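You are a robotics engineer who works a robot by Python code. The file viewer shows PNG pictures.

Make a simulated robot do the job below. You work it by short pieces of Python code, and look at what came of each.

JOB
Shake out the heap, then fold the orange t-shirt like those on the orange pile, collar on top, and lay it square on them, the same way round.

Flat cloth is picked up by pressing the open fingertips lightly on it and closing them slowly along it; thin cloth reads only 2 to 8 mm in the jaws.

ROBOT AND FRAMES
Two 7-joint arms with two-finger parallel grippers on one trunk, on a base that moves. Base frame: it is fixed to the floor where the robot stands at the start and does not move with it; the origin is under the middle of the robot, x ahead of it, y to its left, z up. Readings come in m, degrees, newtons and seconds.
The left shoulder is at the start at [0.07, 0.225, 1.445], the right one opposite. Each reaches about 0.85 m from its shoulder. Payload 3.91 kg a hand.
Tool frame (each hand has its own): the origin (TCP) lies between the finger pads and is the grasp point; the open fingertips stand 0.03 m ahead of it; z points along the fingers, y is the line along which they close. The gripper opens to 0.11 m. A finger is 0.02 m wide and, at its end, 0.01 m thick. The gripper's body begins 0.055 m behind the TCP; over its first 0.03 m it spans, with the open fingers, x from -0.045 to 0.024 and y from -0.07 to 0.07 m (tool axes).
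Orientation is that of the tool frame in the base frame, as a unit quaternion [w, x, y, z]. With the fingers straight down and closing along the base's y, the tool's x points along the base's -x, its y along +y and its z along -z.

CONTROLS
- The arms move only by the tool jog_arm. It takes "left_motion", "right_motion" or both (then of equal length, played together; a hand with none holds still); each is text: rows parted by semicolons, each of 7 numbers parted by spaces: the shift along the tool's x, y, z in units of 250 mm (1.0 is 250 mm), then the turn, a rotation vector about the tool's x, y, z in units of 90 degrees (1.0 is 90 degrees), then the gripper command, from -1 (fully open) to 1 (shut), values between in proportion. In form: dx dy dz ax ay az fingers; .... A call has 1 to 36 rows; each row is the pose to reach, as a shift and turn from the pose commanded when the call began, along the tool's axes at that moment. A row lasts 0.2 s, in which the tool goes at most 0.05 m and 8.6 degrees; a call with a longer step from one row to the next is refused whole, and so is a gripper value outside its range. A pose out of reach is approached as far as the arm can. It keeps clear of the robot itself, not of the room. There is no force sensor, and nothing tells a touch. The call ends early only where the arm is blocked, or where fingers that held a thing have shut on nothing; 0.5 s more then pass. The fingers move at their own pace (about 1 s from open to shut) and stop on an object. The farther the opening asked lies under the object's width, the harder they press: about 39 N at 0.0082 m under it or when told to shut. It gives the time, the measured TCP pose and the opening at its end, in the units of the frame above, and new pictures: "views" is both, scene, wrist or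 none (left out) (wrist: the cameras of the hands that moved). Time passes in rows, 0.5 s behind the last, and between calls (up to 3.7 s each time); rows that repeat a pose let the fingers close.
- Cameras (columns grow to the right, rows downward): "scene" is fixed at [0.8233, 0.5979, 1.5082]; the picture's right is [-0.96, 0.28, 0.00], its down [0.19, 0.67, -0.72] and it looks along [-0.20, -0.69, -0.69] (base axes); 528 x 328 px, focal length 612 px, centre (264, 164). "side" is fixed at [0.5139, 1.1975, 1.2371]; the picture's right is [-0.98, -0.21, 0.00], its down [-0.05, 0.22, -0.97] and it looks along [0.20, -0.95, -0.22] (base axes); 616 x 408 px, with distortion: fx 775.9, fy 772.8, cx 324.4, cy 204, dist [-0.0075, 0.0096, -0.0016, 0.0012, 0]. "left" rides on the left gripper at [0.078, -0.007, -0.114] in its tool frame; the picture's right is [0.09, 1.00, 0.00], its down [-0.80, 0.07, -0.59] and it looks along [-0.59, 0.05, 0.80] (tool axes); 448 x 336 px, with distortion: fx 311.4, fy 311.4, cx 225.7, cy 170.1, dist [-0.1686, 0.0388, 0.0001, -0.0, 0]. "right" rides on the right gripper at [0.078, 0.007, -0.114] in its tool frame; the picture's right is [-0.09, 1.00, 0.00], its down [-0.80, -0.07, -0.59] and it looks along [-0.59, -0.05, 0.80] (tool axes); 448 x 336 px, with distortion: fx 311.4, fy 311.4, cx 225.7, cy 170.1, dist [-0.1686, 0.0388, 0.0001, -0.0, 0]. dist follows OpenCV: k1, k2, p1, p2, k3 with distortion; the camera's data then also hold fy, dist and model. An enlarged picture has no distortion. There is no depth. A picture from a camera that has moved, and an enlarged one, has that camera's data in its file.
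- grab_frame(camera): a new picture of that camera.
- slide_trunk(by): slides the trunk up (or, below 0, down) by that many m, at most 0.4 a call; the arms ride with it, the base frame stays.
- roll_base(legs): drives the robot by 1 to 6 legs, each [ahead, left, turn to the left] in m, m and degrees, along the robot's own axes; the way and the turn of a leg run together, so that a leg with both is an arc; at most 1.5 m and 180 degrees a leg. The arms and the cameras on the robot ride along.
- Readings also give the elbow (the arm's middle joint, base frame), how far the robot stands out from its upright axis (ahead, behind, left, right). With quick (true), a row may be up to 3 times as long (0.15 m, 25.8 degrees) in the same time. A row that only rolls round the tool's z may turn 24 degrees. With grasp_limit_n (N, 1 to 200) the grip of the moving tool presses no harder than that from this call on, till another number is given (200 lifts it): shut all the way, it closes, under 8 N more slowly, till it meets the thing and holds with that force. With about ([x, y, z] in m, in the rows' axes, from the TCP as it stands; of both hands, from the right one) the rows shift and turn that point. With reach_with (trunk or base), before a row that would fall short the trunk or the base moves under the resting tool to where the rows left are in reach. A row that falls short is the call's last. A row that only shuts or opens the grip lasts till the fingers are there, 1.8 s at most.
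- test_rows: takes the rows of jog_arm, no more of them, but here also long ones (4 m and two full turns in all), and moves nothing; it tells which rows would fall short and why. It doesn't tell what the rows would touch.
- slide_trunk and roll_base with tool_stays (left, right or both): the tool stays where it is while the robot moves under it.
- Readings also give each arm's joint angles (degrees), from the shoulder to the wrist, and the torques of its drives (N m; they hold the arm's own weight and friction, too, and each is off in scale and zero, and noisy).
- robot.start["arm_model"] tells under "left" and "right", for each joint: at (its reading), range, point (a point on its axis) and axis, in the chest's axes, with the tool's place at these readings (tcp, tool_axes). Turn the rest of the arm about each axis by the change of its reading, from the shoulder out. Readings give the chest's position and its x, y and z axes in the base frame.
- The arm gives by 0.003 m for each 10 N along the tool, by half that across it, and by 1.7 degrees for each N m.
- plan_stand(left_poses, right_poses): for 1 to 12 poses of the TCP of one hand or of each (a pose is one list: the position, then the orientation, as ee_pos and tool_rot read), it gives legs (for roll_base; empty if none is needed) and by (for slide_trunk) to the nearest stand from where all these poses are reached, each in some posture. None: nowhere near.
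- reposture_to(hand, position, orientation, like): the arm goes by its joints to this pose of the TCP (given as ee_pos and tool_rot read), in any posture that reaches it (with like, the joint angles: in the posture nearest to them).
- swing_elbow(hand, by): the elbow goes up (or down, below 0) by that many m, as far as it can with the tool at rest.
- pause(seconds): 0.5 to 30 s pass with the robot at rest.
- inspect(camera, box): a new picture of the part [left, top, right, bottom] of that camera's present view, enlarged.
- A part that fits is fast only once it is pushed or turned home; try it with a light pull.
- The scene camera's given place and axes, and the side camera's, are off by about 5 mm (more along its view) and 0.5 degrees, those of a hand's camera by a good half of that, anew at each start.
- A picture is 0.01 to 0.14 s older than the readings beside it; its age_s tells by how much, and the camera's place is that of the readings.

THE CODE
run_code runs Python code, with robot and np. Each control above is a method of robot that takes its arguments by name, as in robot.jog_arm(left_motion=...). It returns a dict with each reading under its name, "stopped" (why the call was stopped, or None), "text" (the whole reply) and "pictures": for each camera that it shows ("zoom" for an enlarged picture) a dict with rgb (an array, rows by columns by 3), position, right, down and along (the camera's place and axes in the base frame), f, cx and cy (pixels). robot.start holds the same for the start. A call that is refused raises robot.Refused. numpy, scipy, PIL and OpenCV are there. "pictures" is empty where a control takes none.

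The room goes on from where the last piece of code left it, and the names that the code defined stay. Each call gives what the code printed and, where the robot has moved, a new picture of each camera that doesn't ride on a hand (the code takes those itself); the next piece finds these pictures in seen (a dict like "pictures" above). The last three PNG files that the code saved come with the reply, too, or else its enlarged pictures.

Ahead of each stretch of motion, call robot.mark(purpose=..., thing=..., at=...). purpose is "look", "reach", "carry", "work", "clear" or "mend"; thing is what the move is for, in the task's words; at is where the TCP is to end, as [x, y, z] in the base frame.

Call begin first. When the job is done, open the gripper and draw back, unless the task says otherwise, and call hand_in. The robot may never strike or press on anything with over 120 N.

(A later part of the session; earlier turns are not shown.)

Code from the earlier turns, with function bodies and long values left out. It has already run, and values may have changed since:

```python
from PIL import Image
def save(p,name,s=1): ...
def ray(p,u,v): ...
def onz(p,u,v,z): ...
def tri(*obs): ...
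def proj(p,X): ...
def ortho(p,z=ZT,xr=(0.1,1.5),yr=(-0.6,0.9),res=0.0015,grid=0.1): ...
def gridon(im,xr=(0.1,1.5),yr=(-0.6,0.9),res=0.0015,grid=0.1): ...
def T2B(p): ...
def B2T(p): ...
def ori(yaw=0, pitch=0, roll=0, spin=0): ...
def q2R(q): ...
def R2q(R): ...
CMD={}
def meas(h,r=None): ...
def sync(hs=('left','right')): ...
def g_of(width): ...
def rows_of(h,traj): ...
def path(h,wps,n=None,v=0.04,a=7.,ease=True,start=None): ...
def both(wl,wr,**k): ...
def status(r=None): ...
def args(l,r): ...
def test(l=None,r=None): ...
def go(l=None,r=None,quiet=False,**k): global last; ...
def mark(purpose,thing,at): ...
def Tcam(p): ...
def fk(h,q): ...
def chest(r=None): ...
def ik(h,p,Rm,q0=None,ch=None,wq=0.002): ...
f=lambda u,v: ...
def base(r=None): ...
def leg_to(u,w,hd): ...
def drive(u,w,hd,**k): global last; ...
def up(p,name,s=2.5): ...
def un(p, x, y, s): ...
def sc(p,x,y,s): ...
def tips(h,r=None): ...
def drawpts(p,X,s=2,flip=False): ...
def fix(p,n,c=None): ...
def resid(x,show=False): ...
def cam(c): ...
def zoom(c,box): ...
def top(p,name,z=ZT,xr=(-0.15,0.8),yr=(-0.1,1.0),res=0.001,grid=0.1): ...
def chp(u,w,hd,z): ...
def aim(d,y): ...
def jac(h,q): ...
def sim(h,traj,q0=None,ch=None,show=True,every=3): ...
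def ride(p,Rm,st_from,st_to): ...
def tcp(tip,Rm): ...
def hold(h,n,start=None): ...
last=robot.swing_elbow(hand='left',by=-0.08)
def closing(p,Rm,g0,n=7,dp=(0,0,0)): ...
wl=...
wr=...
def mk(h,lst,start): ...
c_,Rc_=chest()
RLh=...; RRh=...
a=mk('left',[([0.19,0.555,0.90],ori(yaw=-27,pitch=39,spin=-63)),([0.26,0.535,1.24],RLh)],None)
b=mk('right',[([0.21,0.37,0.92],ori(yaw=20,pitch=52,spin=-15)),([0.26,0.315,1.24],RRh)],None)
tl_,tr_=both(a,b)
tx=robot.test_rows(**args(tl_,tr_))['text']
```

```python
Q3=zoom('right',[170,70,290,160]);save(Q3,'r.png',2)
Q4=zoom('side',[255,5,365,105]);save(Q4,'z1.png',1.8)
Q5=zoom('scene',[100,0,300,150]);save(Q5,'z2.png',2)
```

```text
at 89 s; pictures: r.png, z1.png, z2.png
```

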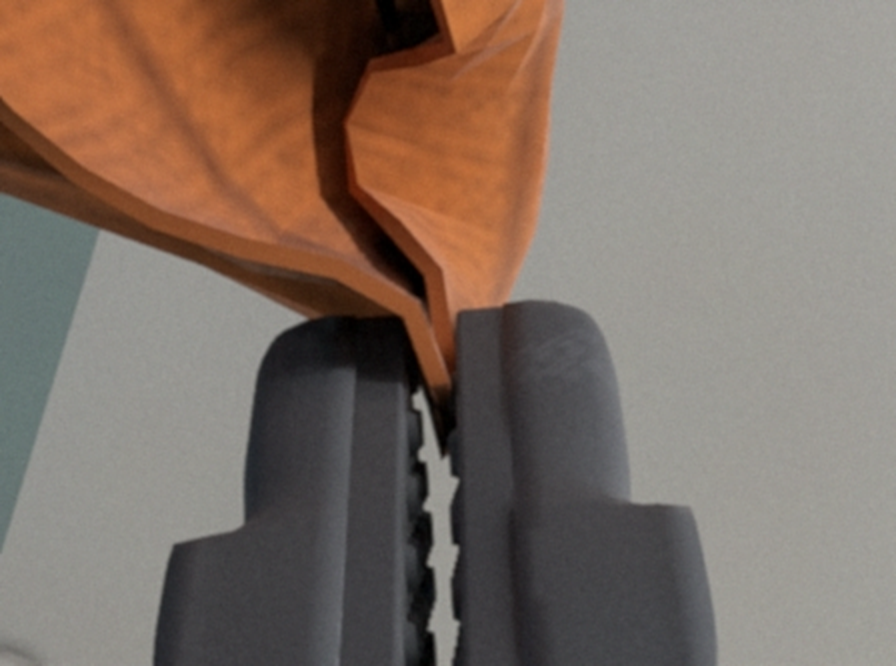

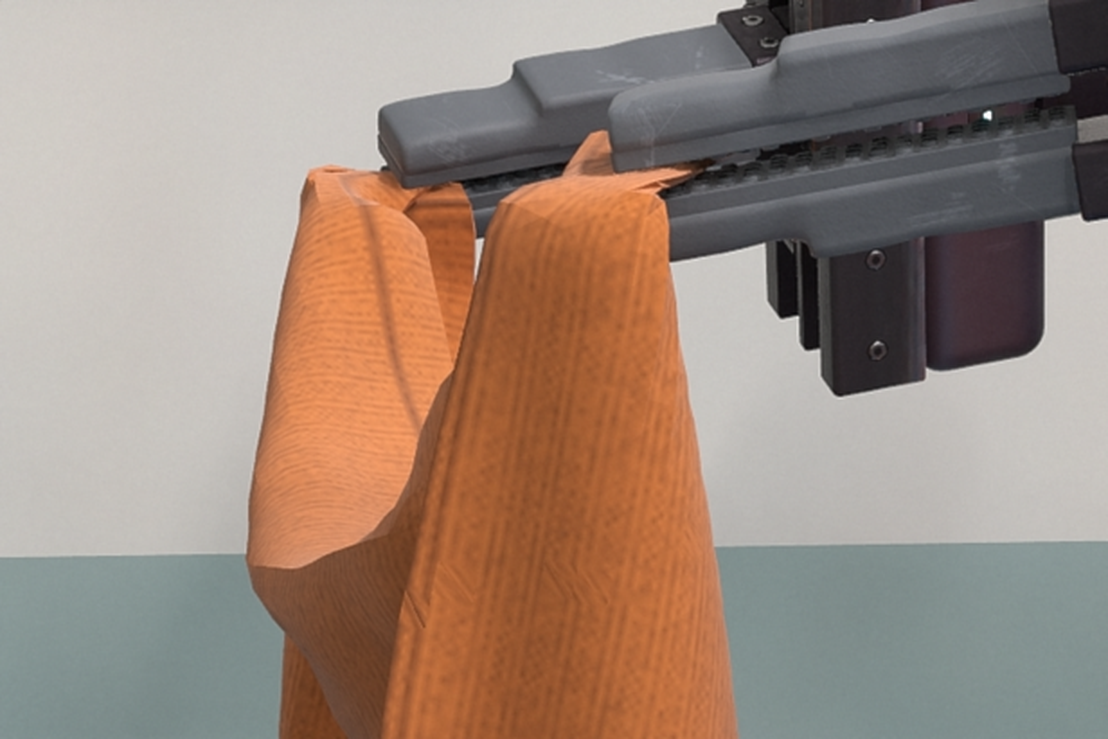

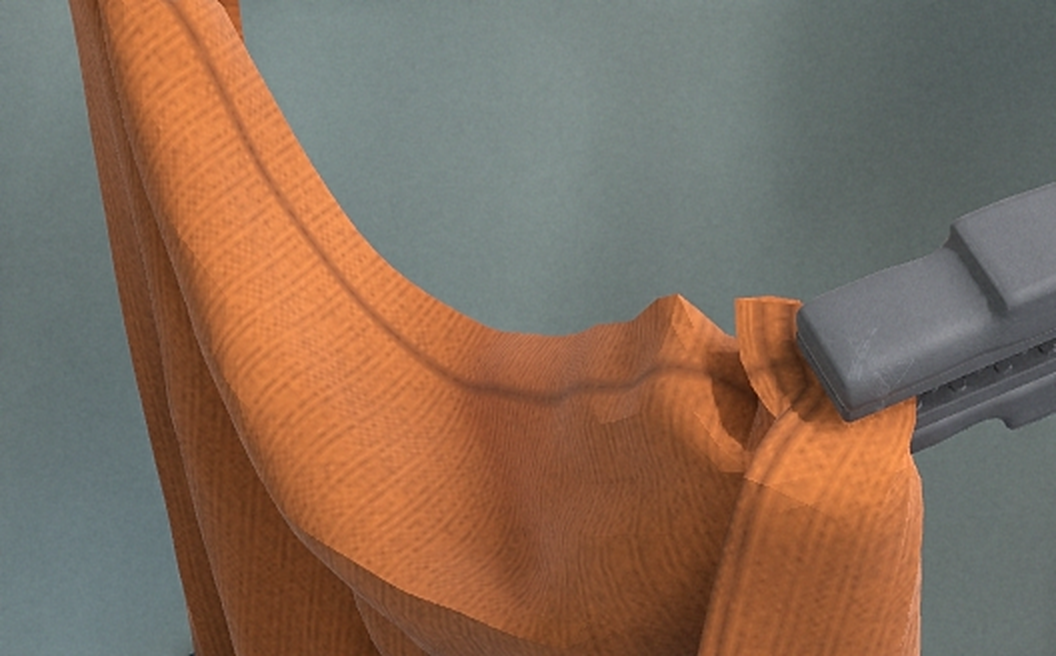

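```python
offs=[(0.005,0.02,0.006),(0.01,0.04,0.013),(0.04,0.11,0.014),(0.04,0.11,0.014),(-0.01,0.01,0.014),(-0.01,0.01,0.014),(0.045,0.11,0.014),(0.045,0.11,0.014),(-0.01,0.01,0.014),(-0.01,0.01,0.014),(0.045,0.11,0.014),(0.045,0.11,0.014),(0.0,0.01,0.014),(0.005,0.005,0.014),(0.01,0.0,0.014)]
tl_=[(CMD['left'][0]+[du,dw,dz],RLh,1.) for du,dz,dw in offs];tr_=[(CMD['right'][0]+[du,-dw,dz],RRh,1.) for du,dz,dw in offs]
tx=robot.test_rows(**args(tl_,tr_))['text'];print(tx)
if 'every' in tx:
    mark('work','shake out the t-shirt',tl_[-1][0])
    go(l=tl_,r=tr_,quick=True)
    save(cam('scene'),'s.png',2)
    Q4=zoom('side',[180,5,420,365]);save(Q4,'z1.png',2)
```

```text
every row is in reach
left tcp [0.242 0.559 1.246] z [ 0.94 -0.3  -0.17] y [0.21 0.12 0.97] w 0.0037 elbow [-0.094  0.911  1.141] q [29.9, 40.8, -41.0, 126.4, 9.4, -57.4, -36.2]
right tcp [0.2403 0.2995 1.2469] z [ 0.98  0.03 -0.17] y [0.14 0.43 0.89] w 0.0021 elbow [-0.226  0.232  1.056] q [14.1, 11.2, -10.4, 121.5, -6.9, -52.5, 83.2]
base [-0.3475  0.5293] -7.6 chest z 1.3372 t 93.3 stopped None
at 94 s; pictures: scene, side, s.png, z1.png
```

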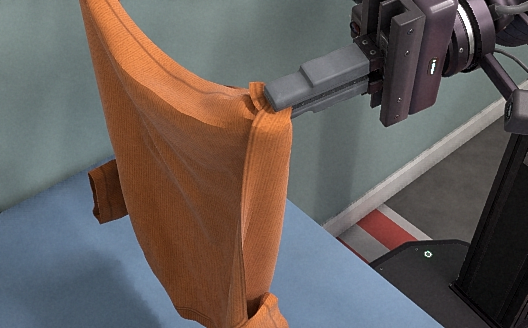

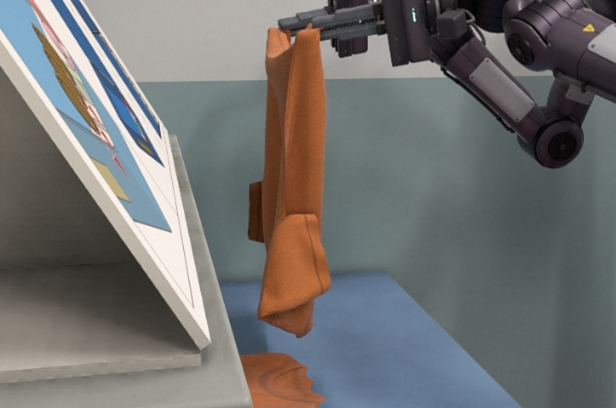

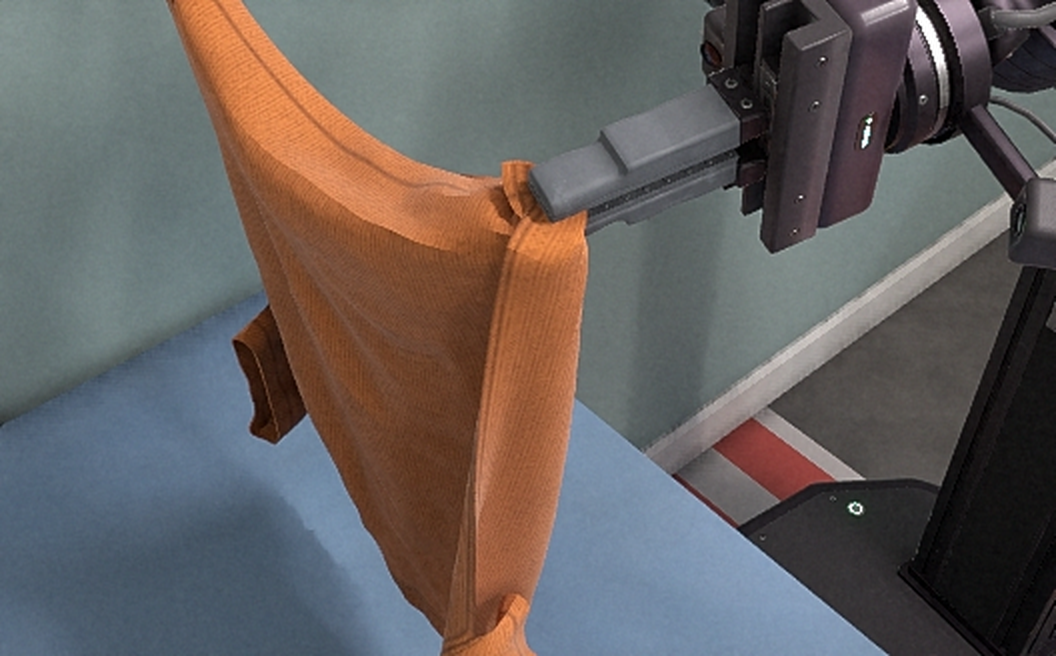

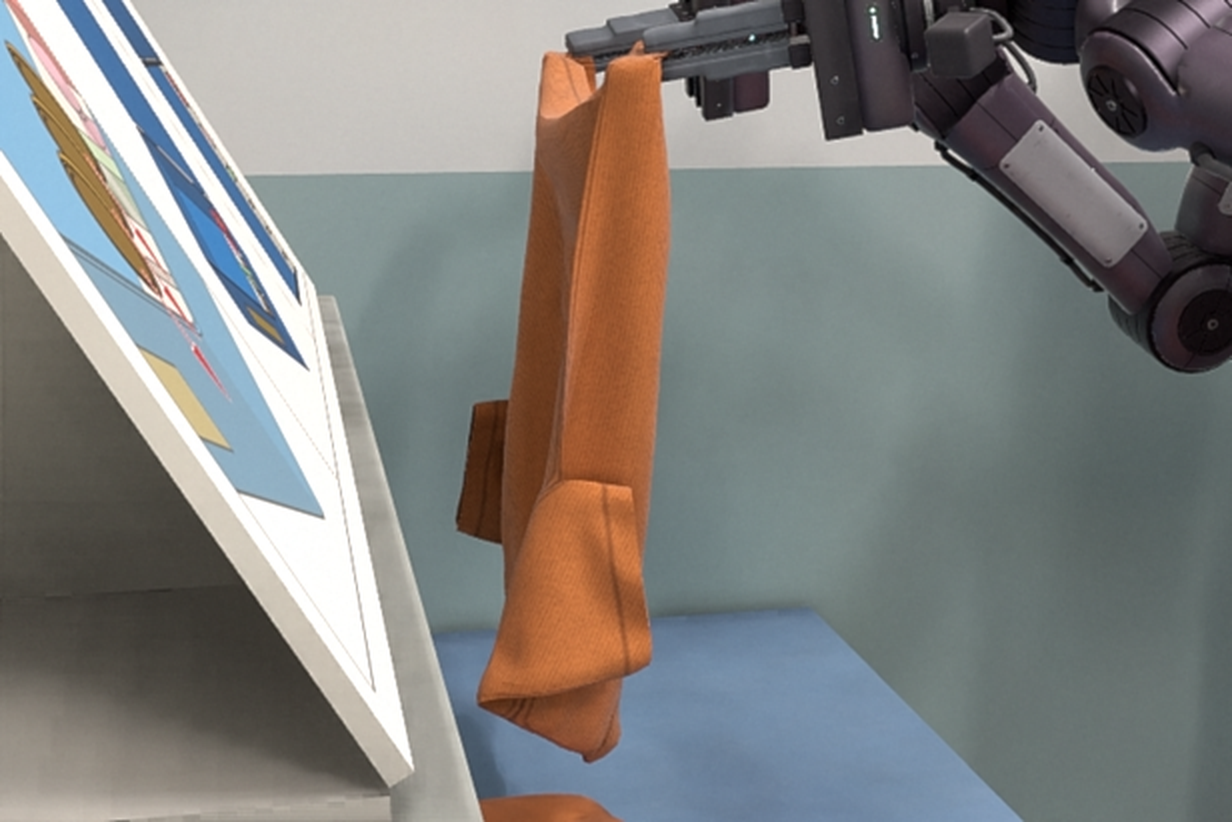

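```python
WL,WR=0.407,0.142
def RLp(p,y): return ori(yaw=y,pitch=p,spin=-80)
def RRp(p,y): return ori(yaw=y,pitch=p,spin=-65)
lay=[(0.49,0.055,1.205,76,-26,-8),(0.465,0.04,1.15,74,-26,-8),(0.395,0.0,1.07,70,-27,-11),(0.22,0,0.92,62,-30,-12),(0.05,0,0.787,55,-32,-14)]
wl=[(tcp([u,WL+dw,z],RLp(p,yl)),RLp(p,yl),None) for u,dw,z,p,yl,yr in lay]
wr=[(tcp([u,WR+dw,z],RRp(p,yr)),RRp(p,yr),None) for u,dw,z,p,yl,yr in lay]
al,ar=both(wl[:1],wr[:1],v=0.032)
n=max(len(path('left',wl[1:],start=al[-1],v=0.034)),len(path('right',wr[1:],start=ar[-1],v=0.034)))
bl=path('left',wl[1:],start=al[-1],n=n);br=path('right',wr[1:],start=ar[-1],n=n)
print(len(al),n);sim('left',al+bl,every=4);sim('right',ar+br,every=4);print(robot.test_rows(**args(al+bl,ar+br))['text'])
```

```text
11 21
left 3 [ 37.  31. -38. 108.  -3. -49. -33.] elbow [-0.06  0.86  1.13] wrist [0.14 0.6  1.27] err 0.0
left 7 [ 49.  19. -39.  82. -10. -37. -35.] elbow [-0.01  0.8   1.16] wrist [0.24 0.57 1.26] err 0.0
left 11 [ 55.  13. -40.  64. -11. -29. -37.] elbow [0.01 0.76 1.18] wrist [0.29 0.55 1.25] err 0.0
left 15 [ 46.  12. -48.  70.  -2. -32. -39.] elbow [-0.02  0.76  1.14] wrist [0.24 0.51 1.17] err 0.0
left 19 [ 34.  16. -55.  82.   7. -35. -41.] elbow [-0.07  0.79  1.1 ] wrist [0.15 0.5  1.1 ] err 0.0
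left 23 [ 24.  20. -64.  89.  18. -36. -45.] elbow [-0.11  0.81  1.08] wrist [0.06 0.5  1.03] err 0.0
left 27 [ 15.  20. -73.  89.  31. -32. -50.] elbow [-0.16  0.82  1.06] wrist [-0.03  0.5   0.96] err 0.0
left 31 [  9.  18. -80.  84.  38. -28. -52.] elbow [-0.19  0.81  1.05] wrist [-0.1   0.5   0.91] err 0.0
right 3 [ 25.  10. -10. 103.  -5. -48.  82.] elbow [-0.17  0.23  1.08] wrist [0.13 0.27 1.27] err 0.0
right 7 [ 41.   8. -11.  77.  -2. -40.  80.] elbow [-0.11  0.23  1.12] wrist [0.23 0.24 1.26] err 0.0
right 11 [ 50.   7. -12.  59.  -1. -33.  79.] elbow [-0.07  0.23  1.16] wrist [0.27 0.22 1.25] err 0.0
right 15 [ 34.  12.  -8.  71.  -3. -32.  81.] elbow [-0.14  0.21  1.1 ] wrist [0.22 0.19 1.17] err 0.0
right 19 [ 15.  15.  -5.  85.  -2. -33.  83.] elbow [-0.22  0.21  1.06] wrist [0.13 0.18 1.1 ] err 0.0
right 23 [ -4.  17.  -3.  95.  -1. -29.  84.] elbow [-0.32  0.21  1.05] wrist [0.04 0.18 1.03] err 0.0
right 27 [-20.  18.  -1.  98.   2. -21.  85.] elbow [-0.4   0.22  1.06] wrist [-0.05  0.18  0.96] err 0.0
right 31 [-30.  17.  -0.  95.   4. -12.  85.] elbow [-0.44  0.23  1.08] wrist [-0.12  0.19  0.91] err 0.0
every row is in reach
at 98 s; pictures: scene, side
```

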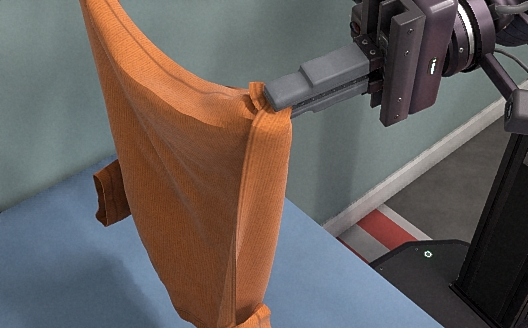

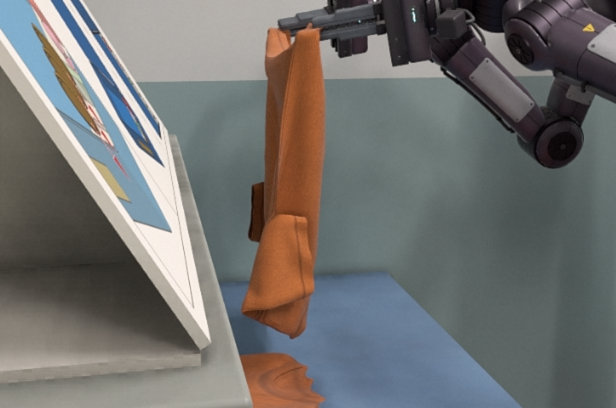

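```python
mark('work','lay the t-shirt flat, print down',bl[-1][0])
go(l=al+bl,r=ar+br)
U1=cam('scene');save(U1,'s.png',2)
U2=zoom('side',[205,265,505,408]);save(U2,'z1.png',2)
U3=cam('right');Image.fromarray(np.rot90(U3['rgb'],1)).resize((672,896)).save('r.png')
```

```text
left tcp [0.0295 0.4197 0.8057] z [ 0.7  -0.43 -0.57] y [ 0.57 -0.15  0.81] w 0.0037 elbow [-0.194  0.811  1.049] q [8.0, 17.8, -79.1, 84.2, 38.7, -27.9, -52.7]
right tcp [0.0268 0.1478 0.8059] z [ 0.8  -0.19 -0.57] y [0.6  0.29 0.74] w 0.0021 elbow [-0.444  0.229  1.079] q [-29.9, 16.9, 0.1, 96.0, 3.3, -12.3, 84.7]
base [-0.3476  0.5294] -7.6 chest z 1.3376 t 105.8 stopped None
at 106 s; pictures: scene, side, s.png, z1.png, r.png
```

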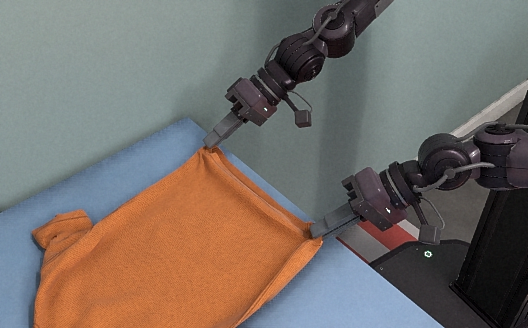

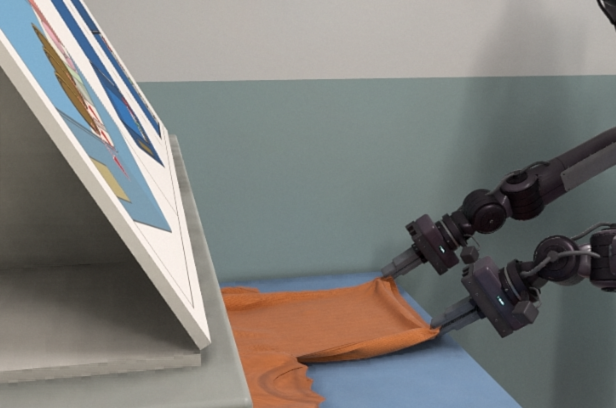

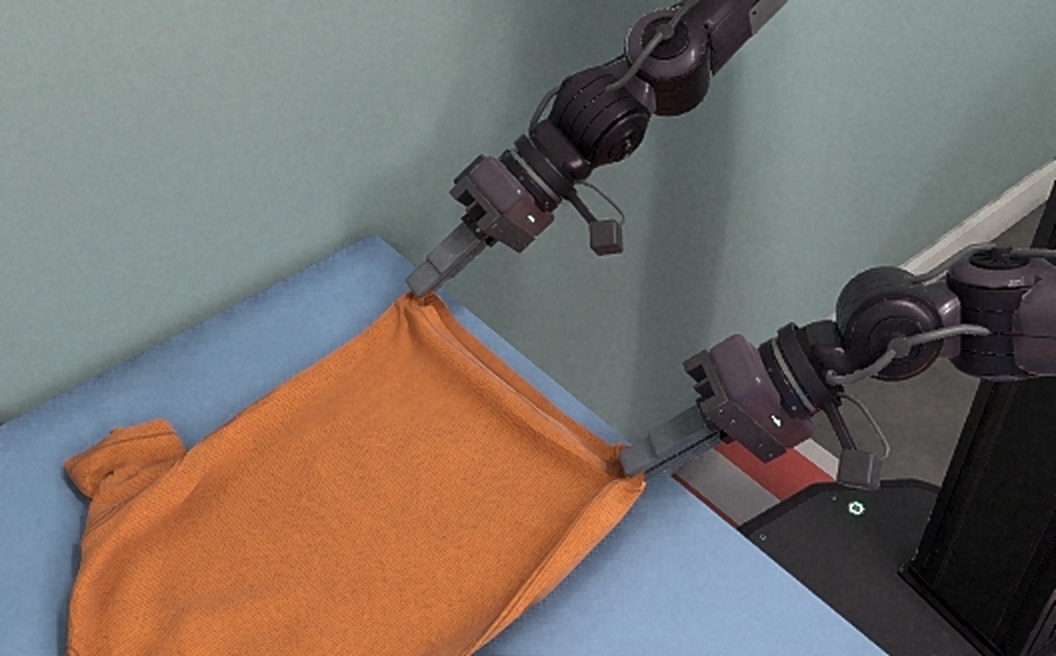

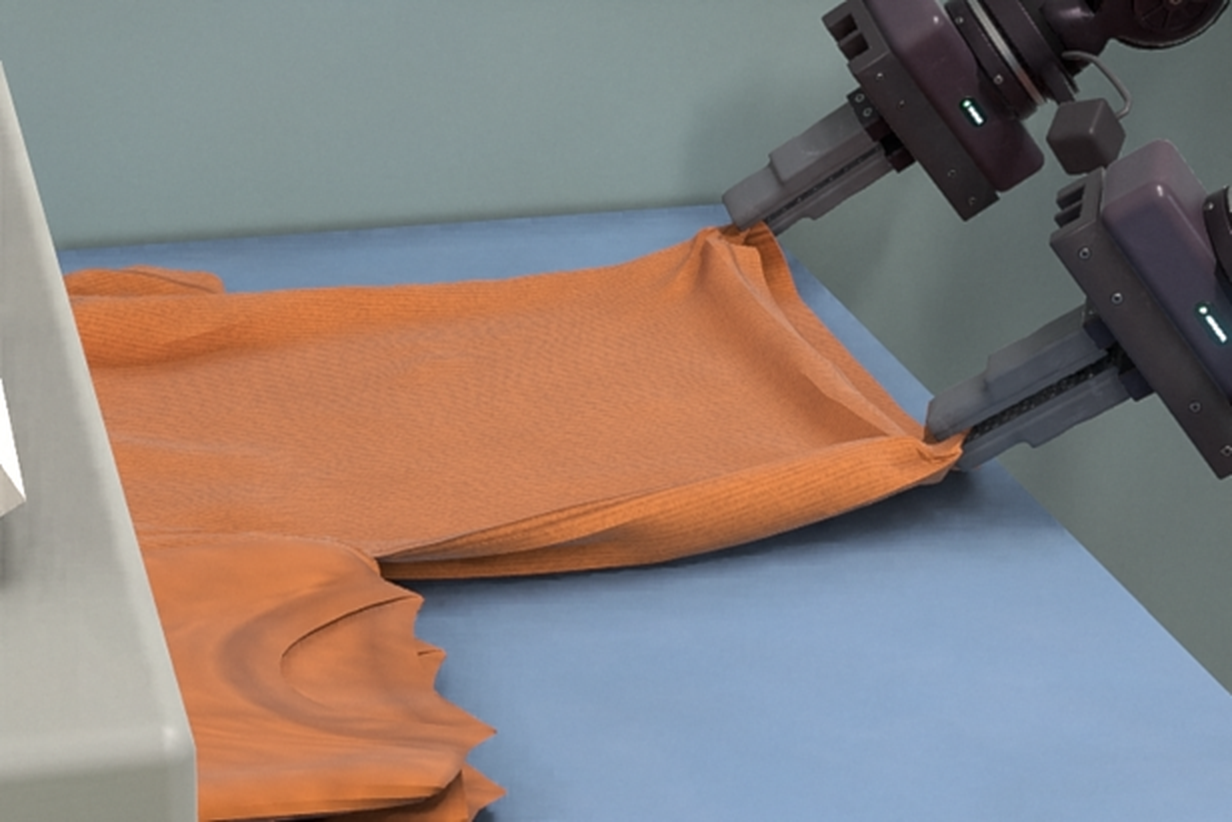

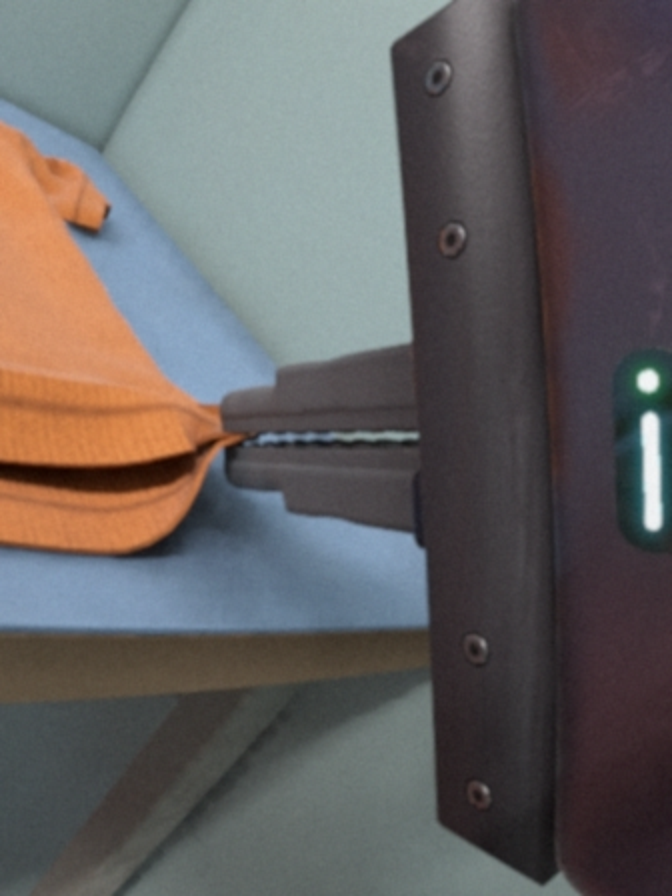

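```python
top(U1,'o1.png',z=0.765,xr=(-0.02,0.52),yr=(0.0,0.56),res=0.0006,grid=0.05)
U4=cam('left');Image.fromarray(np.rot90(U4['rgb'],1)).resize((756,1008),Image.LANCZOS).save('l.png')
U5=zoom('scene',[15,195,135,300]);save(U5,'z2.png',2)
```

```text
at 106 s; pictures: o1.png, l.png, z2.png
```

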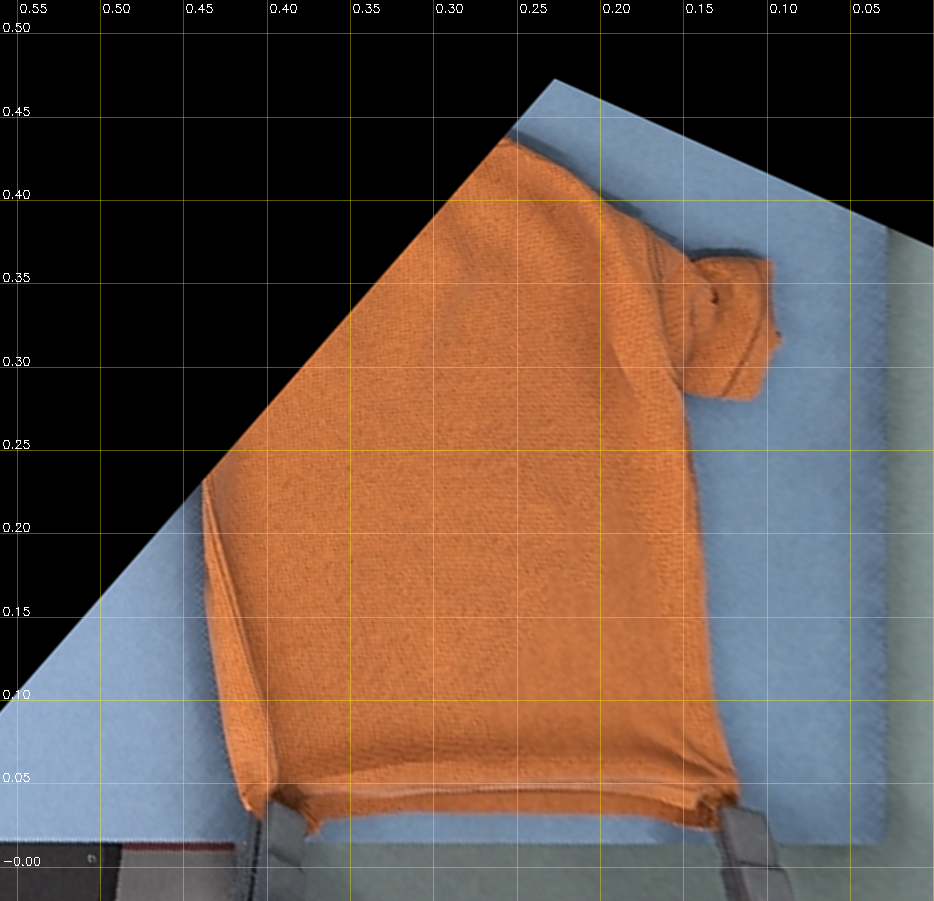

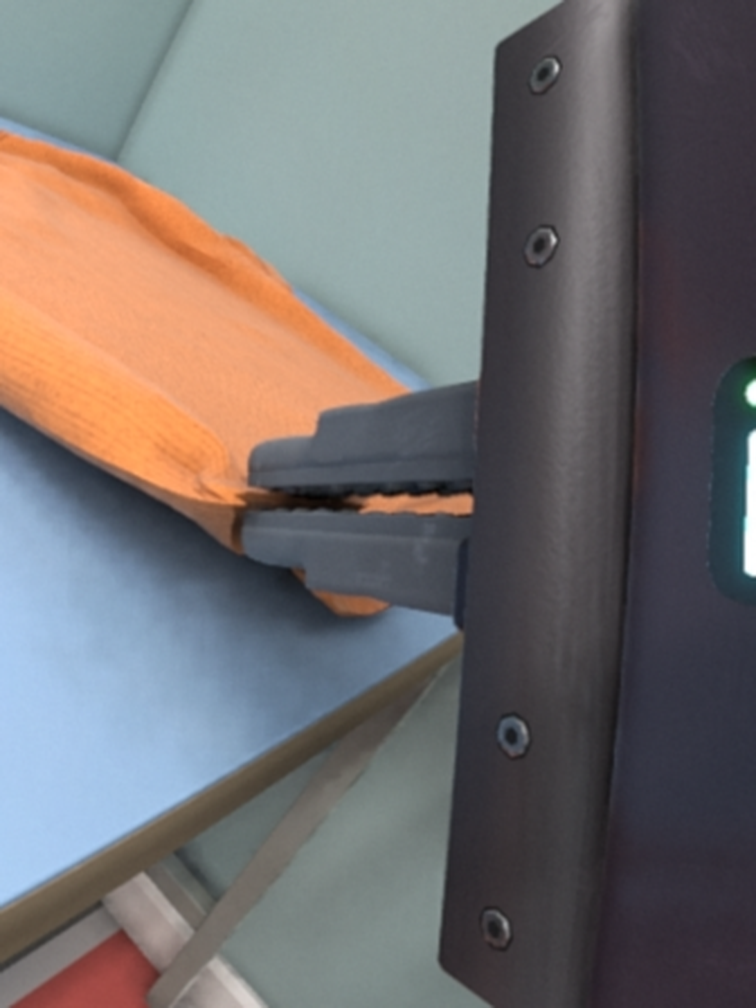

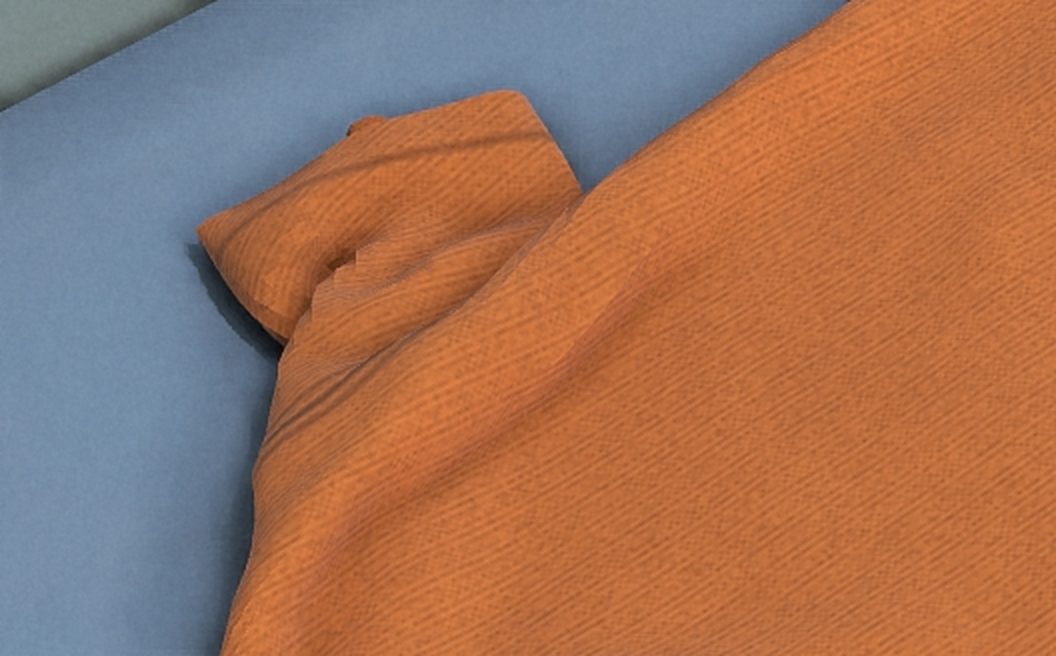

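```python
pL,RL=CMD['left']
tl_=[(pL+[0,0.002,0],RL,g_of(0.026))]+[(pL+[0,0.004,0],RL,g_of(0.026))]*2+[(pL-0.006*RL[:,2]+[0,0.005,0],RL,g_of(0.026))]
tl_+=path('left',[(pL-0.05*RL[:,2]+[0,0.005,0.005],RL,None),([0.07,0.44,0.94],ori(yaw=-28,pitch=40,spin=-35),g_of(0.06)),([0.17,0.39,1.02],ori(yaw=-22,pitch=22,spin=12),None)],start=tl_[-1],a=8)
o=sim('left',tl_,every=4);tx=robot.test_rows(**args(tl_,None))['text'];print(tx)
```

```text
left 3 [  8.  19. -79.  86.  38. -28. -52.] elbow [-0.2   0.82  1.05] wrist [-0.11  0.51  0.92] err 0.0
left 7 [  3.  24. -77. 103.  45. -39. -53.] elbow [-0.22  0.84  1.06] wrist [-0.13  0.52  0.99] err 0.0
left 11 [  1.  17. -60. 109.  37. -57. -38.] elbow [-0.22  0.81  1.05] wrist [-0.06  0.5   1.06] err 0.0
left 15 [ 10.   5. -54. 104.  47. -75. -29.] elbow [-0.19  0.74  1.04] wrist [0.   0.47 1.13] err 0.0
left 19 [ 26.  -7. -51.  88.  58. -90. -15.] elbow [-0.12  0.67  1.08] wrist [0.08 0.43 1.18] err 0.0
left 21 [ 30. -11. -48.  82.  59. -93. -11.] elbow [-0.1   0.65  1.09] wrist [0.1  0.42 1.2 ] err 0.0
every row is in reach
at 106 s; pictures: scene, side
```

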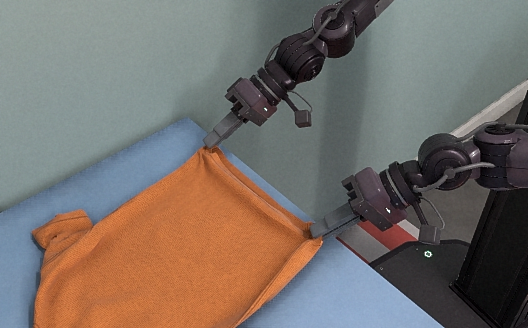

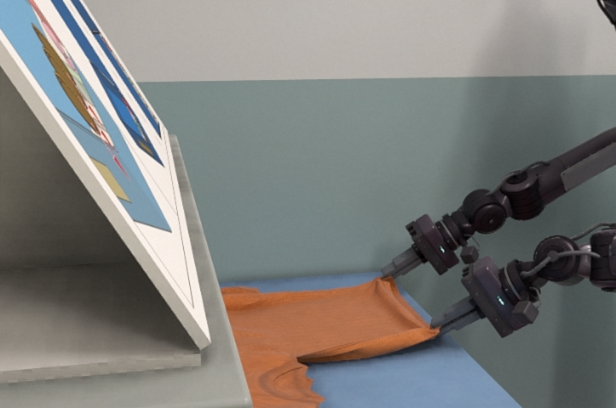

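```python
tl_=tl_[:4]
tl_+=path('left',[(pL-0.05*RL[:,2]+[0,0.005,0.005],RL,None),([0.07,0.44,0.92],ori(yaw=-30,pitch=42,spin=-35),g_of(0.06)),([0.20,0.37,0.985],ori(yaw=-28,pitch=27,spin=15),None)],start=tl_[-1],a=8)
o=sim('left',tl_,every=5);tx=robot.test_rows(**args(tl_,None))['text'];print(tx)
if 'every' in tx and o[-1][0][5]>-87:
    mark('reach','right sleeve of the t-shirt',[0.33,0.12,0.79])
    go(l=tl_)
    V1=cam('left');up(V1,'l.png',2.4)
    V2=cam('scene')
    xr=(-0.02,0.54);yr=(0.02,0.60)
    top(V1,'o1.png',z=0.765,xr=xr,yr=yr,res=0.0006,grid=0.05);top(V2,'o2.png',z=0.765,xr=xr,yr=yr,res=0.0006,grid=0.05)
```

```text
left 4 [  7.  22. -80.  90.  40. -29. -54.] elbow [-0.2   0.83  1.05] wrist [-0.12  0.52  0.93] err 0.0
left 9 [  2.  22. -68. 106.  38. -46. -41.] elbow [-0.22  0.83  1.05] wrist [-0.09  0.51  1.02] err 0.0
left 14 [  3.   6. -49. 104.  30. -65. -23.] elbow [-0.22  0.75  1.04] wrist [0.   0.48 1.09] err 0.0
left 19 [ 21. -16. -37.  79.  40. -76.  -9.] elbow [-0.15  0.63  1.08] wrist [0.11 0.42 1.15] err 0.0
left 20 [ 23. -18. -35.  76.  40. -76.  -7.] elbow [-0.14  0.62  1.08] wrist [0.12 0.41 1.15] err 0.0
every row is in reach
left tcp [0.2008 0.3695 0.9866] z [ 0.4  -0.21 -0.89] y [ 0.25  0.96 -0.12] w 0.0598 elbow [-0.116  0.671  1.077] q [25.3, -8.2, -36.9, 81.3, -3.6, -80.3, 37.5]
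right tcp [0.0264 0.1481 0.8058] z [ 0.8  -0.19 -0.57] y [0.6  0.29 0.74] w 0.0021 elbow [-0.446  0.228  1.079] q [-30.2, 16.8, 0.1, 96.3, 3.5, -12.2, 84.6]
base [-0.3476  0.5294] -7.6 chest z 1.3371 t 111.5 stopped None
at 111 s; pictures: scene, side, l.png, o1.png, o2.png
```

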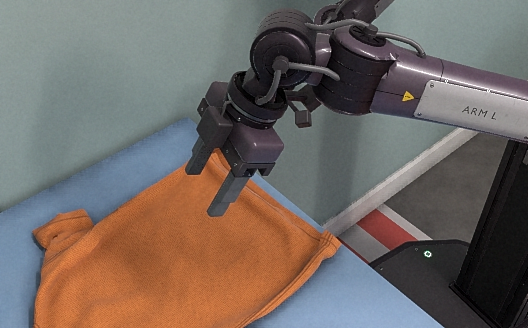

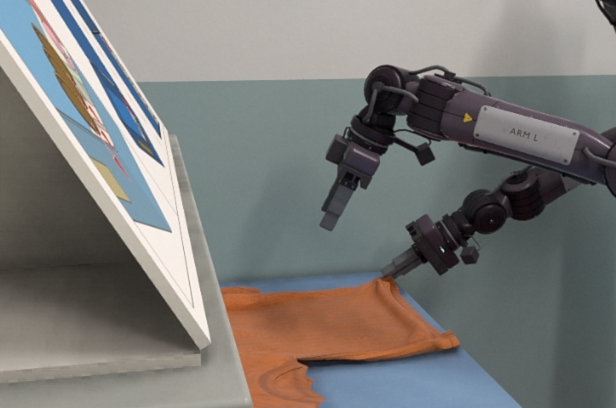

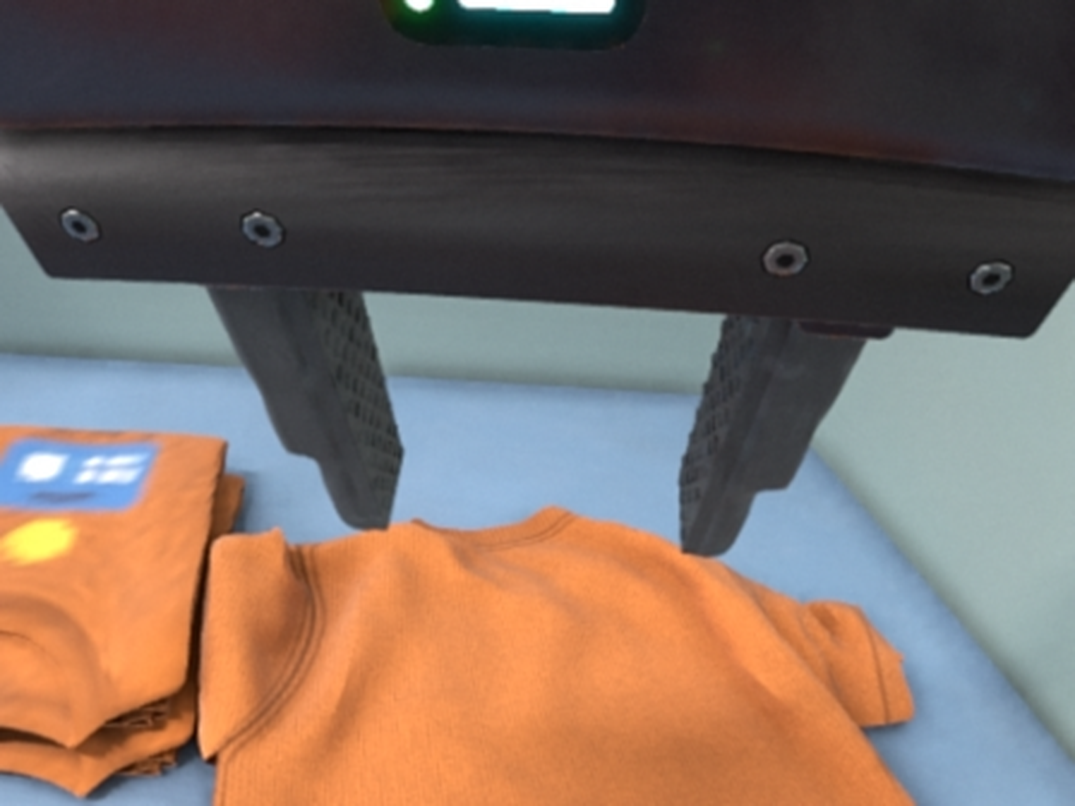

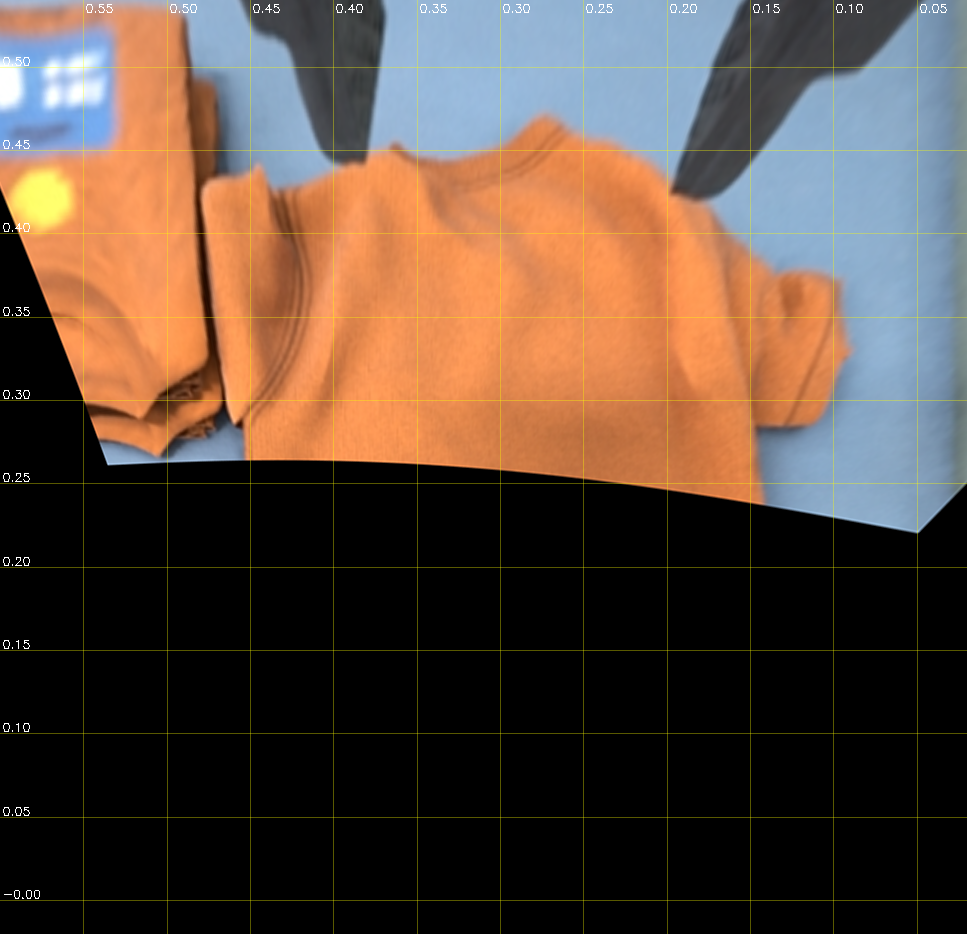

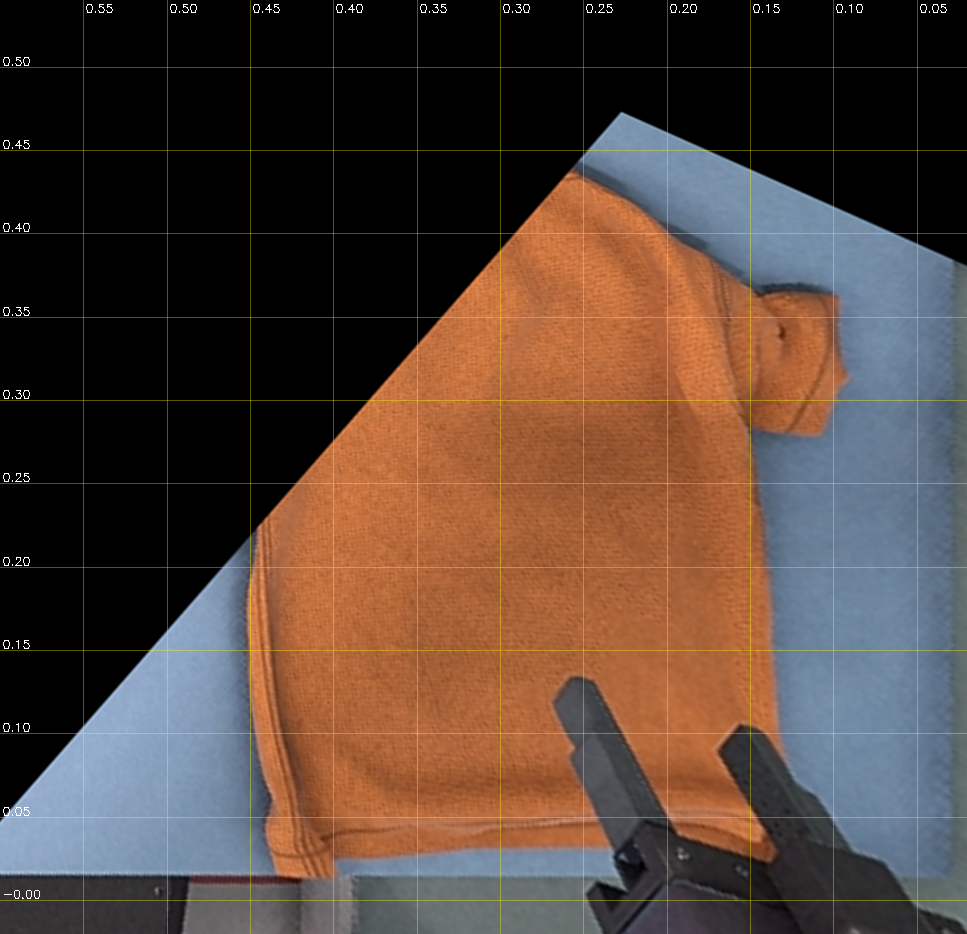

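```python
V3=zoom('left',[50,10,170,110]);up(V3,'l.png',2.2)
V4=zoom('left',[220,0,400,135]);up(V4,'l2.png',2.4)
V5=zoom('scene',[15,195,135,300]);save(V5,'z2.png',2)
```

```text
at 111 s; pictures: l.png, l2.png, z2.png
```

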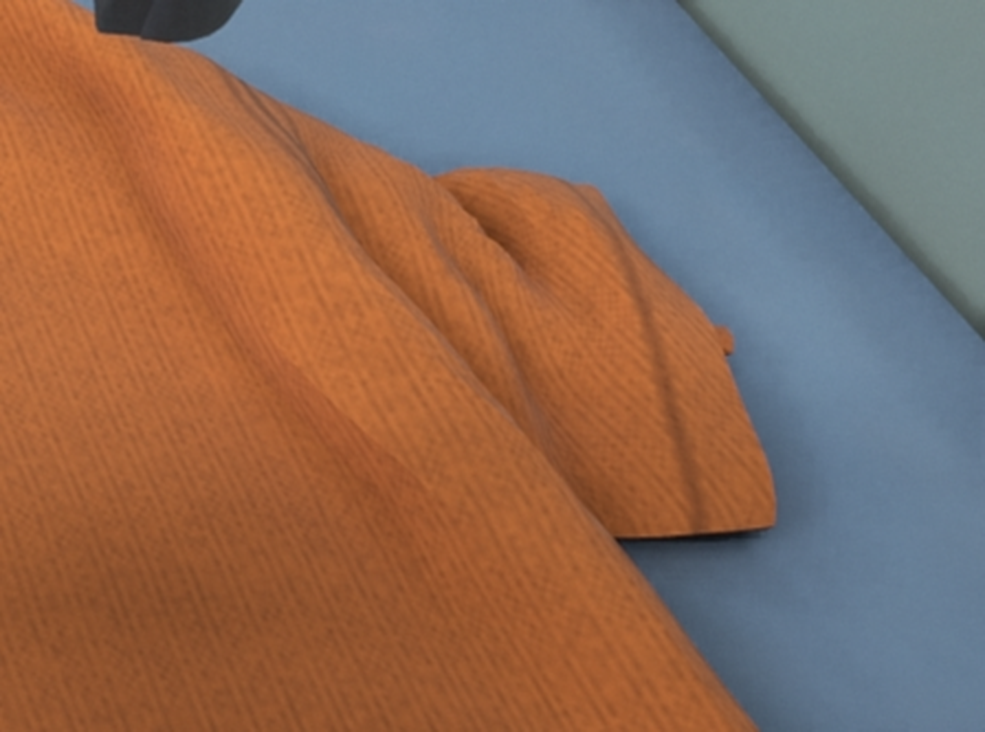

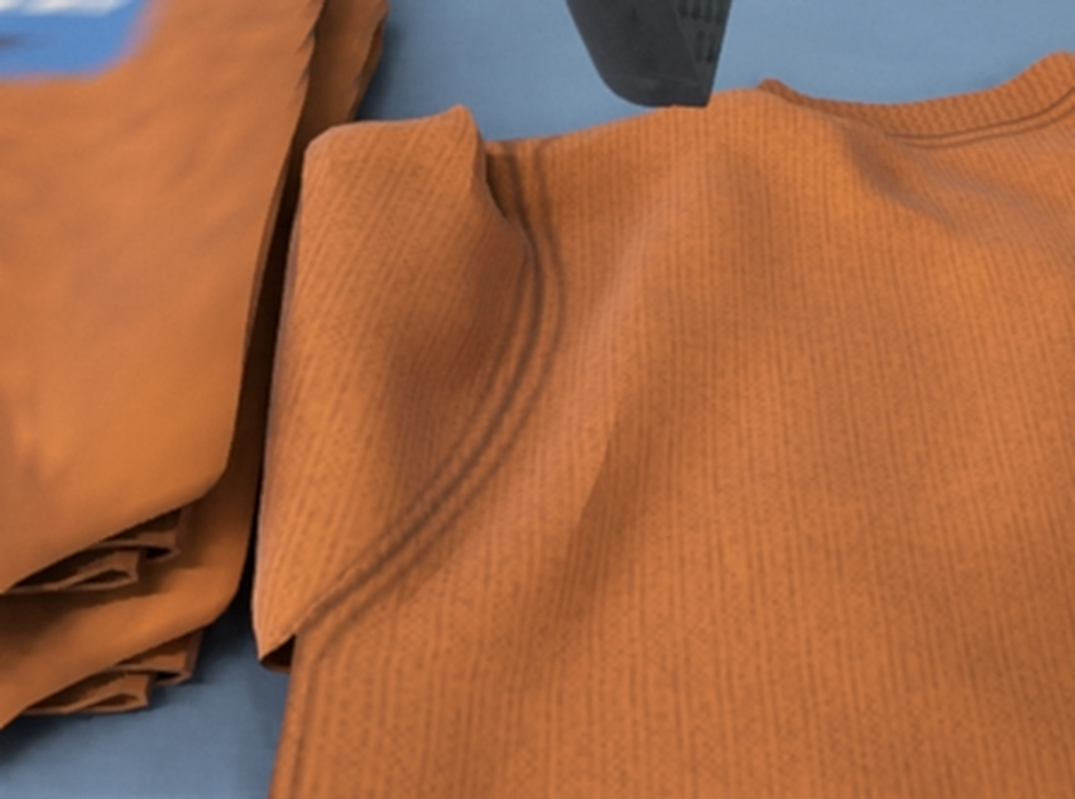

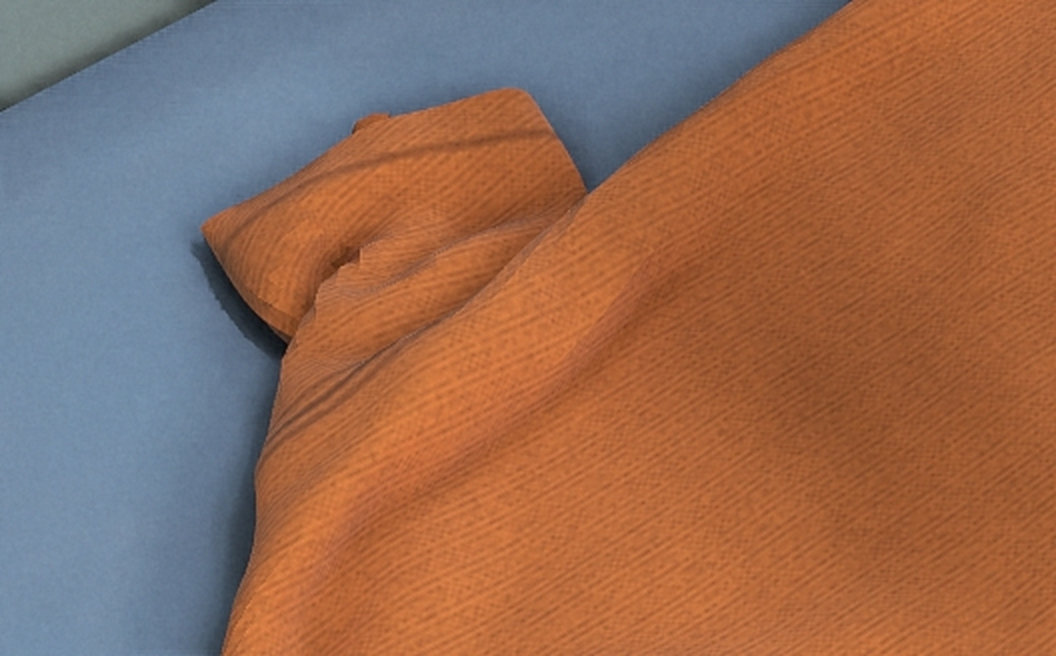

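```python
for nm,a,b in [('up',(597,187),(202,229)),('low',(776,522),(525,92)),('tip',(730,330),(380,115)),('pit',(618,538),(586,194)),('notch',(437,177),(292,335))]:
    print(nm,tri(un(V3,*a,2.2),sc(V5,*b,2)))
SC=(-0.19,0.41,-20)
now=(*base()[0],base()[1])
c_,Rc_=chest()
def ridearm(h,st_to,z_to,n=8):
    # joint angles after the base moves under the resting tool
    q=np.array(last[h+'_joint angles'],float);z0=last['chest position'][2]
    for k in range(1,n+1):
        f=k/n;st=[a+(b-a)*f for a,b in zip(now,st_to)]
        o=sim(h,[(CMD[h][0],CMD[h][1],0)],q0=q,ch=chp(*st,z0+(z_to-z0)*f),show=False);q=o[-1][0]
    print(h,q.round(0),o[-1][1].round(2),round(o[-1][3],3));return q
for zc in (1.337,1.28):
    chC=chp(*SC,zc);print(zc)
    qr=ridearm('right',SC,zc)
    sl_=(*ride(*CMD['left'],now,SC),0);sl_=(sl_[0]+[0,0,zc-1.337],sl_[1],0);print(sl_[0])
    Rs=ori(yaw=0,pitch=20)
    t=path('left',[(tcp([0.345,0.115,0.84],Rs),Rs,None),(tcp([0.345,0.115,0.76],Rs),Rs,None),(tcp([0.35,0.22,0.87],Rs),Rs,None),(tcp([0.35,0.337,0.785],Rs),Rs,None),(tcp([0.37,0.46,0.78],Rs),Rs,None)],start=sl_)
    sim('left',t,ch=chC,every=4)
```

```text
up (array([0.3639, 0.1053, 0.7731]), [0.0014, 0.0014])
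low (array([0.2813, 0.1194, 0.7731]), [0.0, 0.0])
tip (array([0.3153, 0.1106, 0.7836]), [0.0011, 0.0011])
pit (array([0.2842, 0.15  , 0.7653]), [0.0023, 0.0023])
notch (array([0.3628, 0.1495, 0.7759]), [0.004, 0.004])
1.337
right [-48.  12. -16. 106.  13.  -2.  69.] [-0.41  0.19  1.13] 0.0
[0.3106 0.1367 0.985 ]
left 3 [ 36. -16. -44.  50.   8. -74.  50.] elbow [0.09 0.45 1.12] wrist [0.26 0.13 1.08] err 0.0
left 7 [ 51. -21. -66.  14. -29. -49. 105.] elbow [0.12 0.41 1.17] wrist [0.26 0.15 0.98] err 0.034
left 11 [ 44.   4. -52.  62. -62. -70. 127.] elbow [0.16 0.53 1.13] wrist [0.27 0.23 1.08] err 0.0
left 15 [ 37.  24. -63.  74. -48. -57. 122.] elbow [0.16 0.64 1.12] wrist [0.27 0.35 0.99] err 0.0
left 19 [ 33.  42. -63.  83. -45. -48. 119.] elbow [0.15 0.72 1.15] wrist [0.29 0.46 0.99] err 0.0
1.28
right [-54.  13. -15. 118.  14.  -8.  67.] [-0.44  0.19  1.09] 0.0
[0.3106 0.1367 0.928 ]
left 3 [ 37. -15. -43.  58.   8. -81.  50.] elbow [0.1  0.45 1.06] wrist [0.26 0.13 1.07] err 0.0
left 7 [ 45. -22. -47.  26.  -3. -64.  71.] elbow [0.1  0.41 1.1 ] wrist [0.27 0.12 0.97] err 0.0
left 11 [ 27.  -0. -38.  80. -10. -91.  66.] elbow [0.09 0.53 1.02] wrist [0.27 0.23 1.08] err 0.0
left 15 [ 12.  13. -31.  89. -13. -80.  63.] elbow [0.05 0.62 1.  ] wrist [0.27 0.35 0.99] err 0.0
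left 19 [  1.  16. -10.  96. -23. -75.  56.] elbow [0.   0.66 0.99] wrist [0.29 0.46 0.99] err 0.0
at 111 s; pictures: none, as the robot has not moved
```

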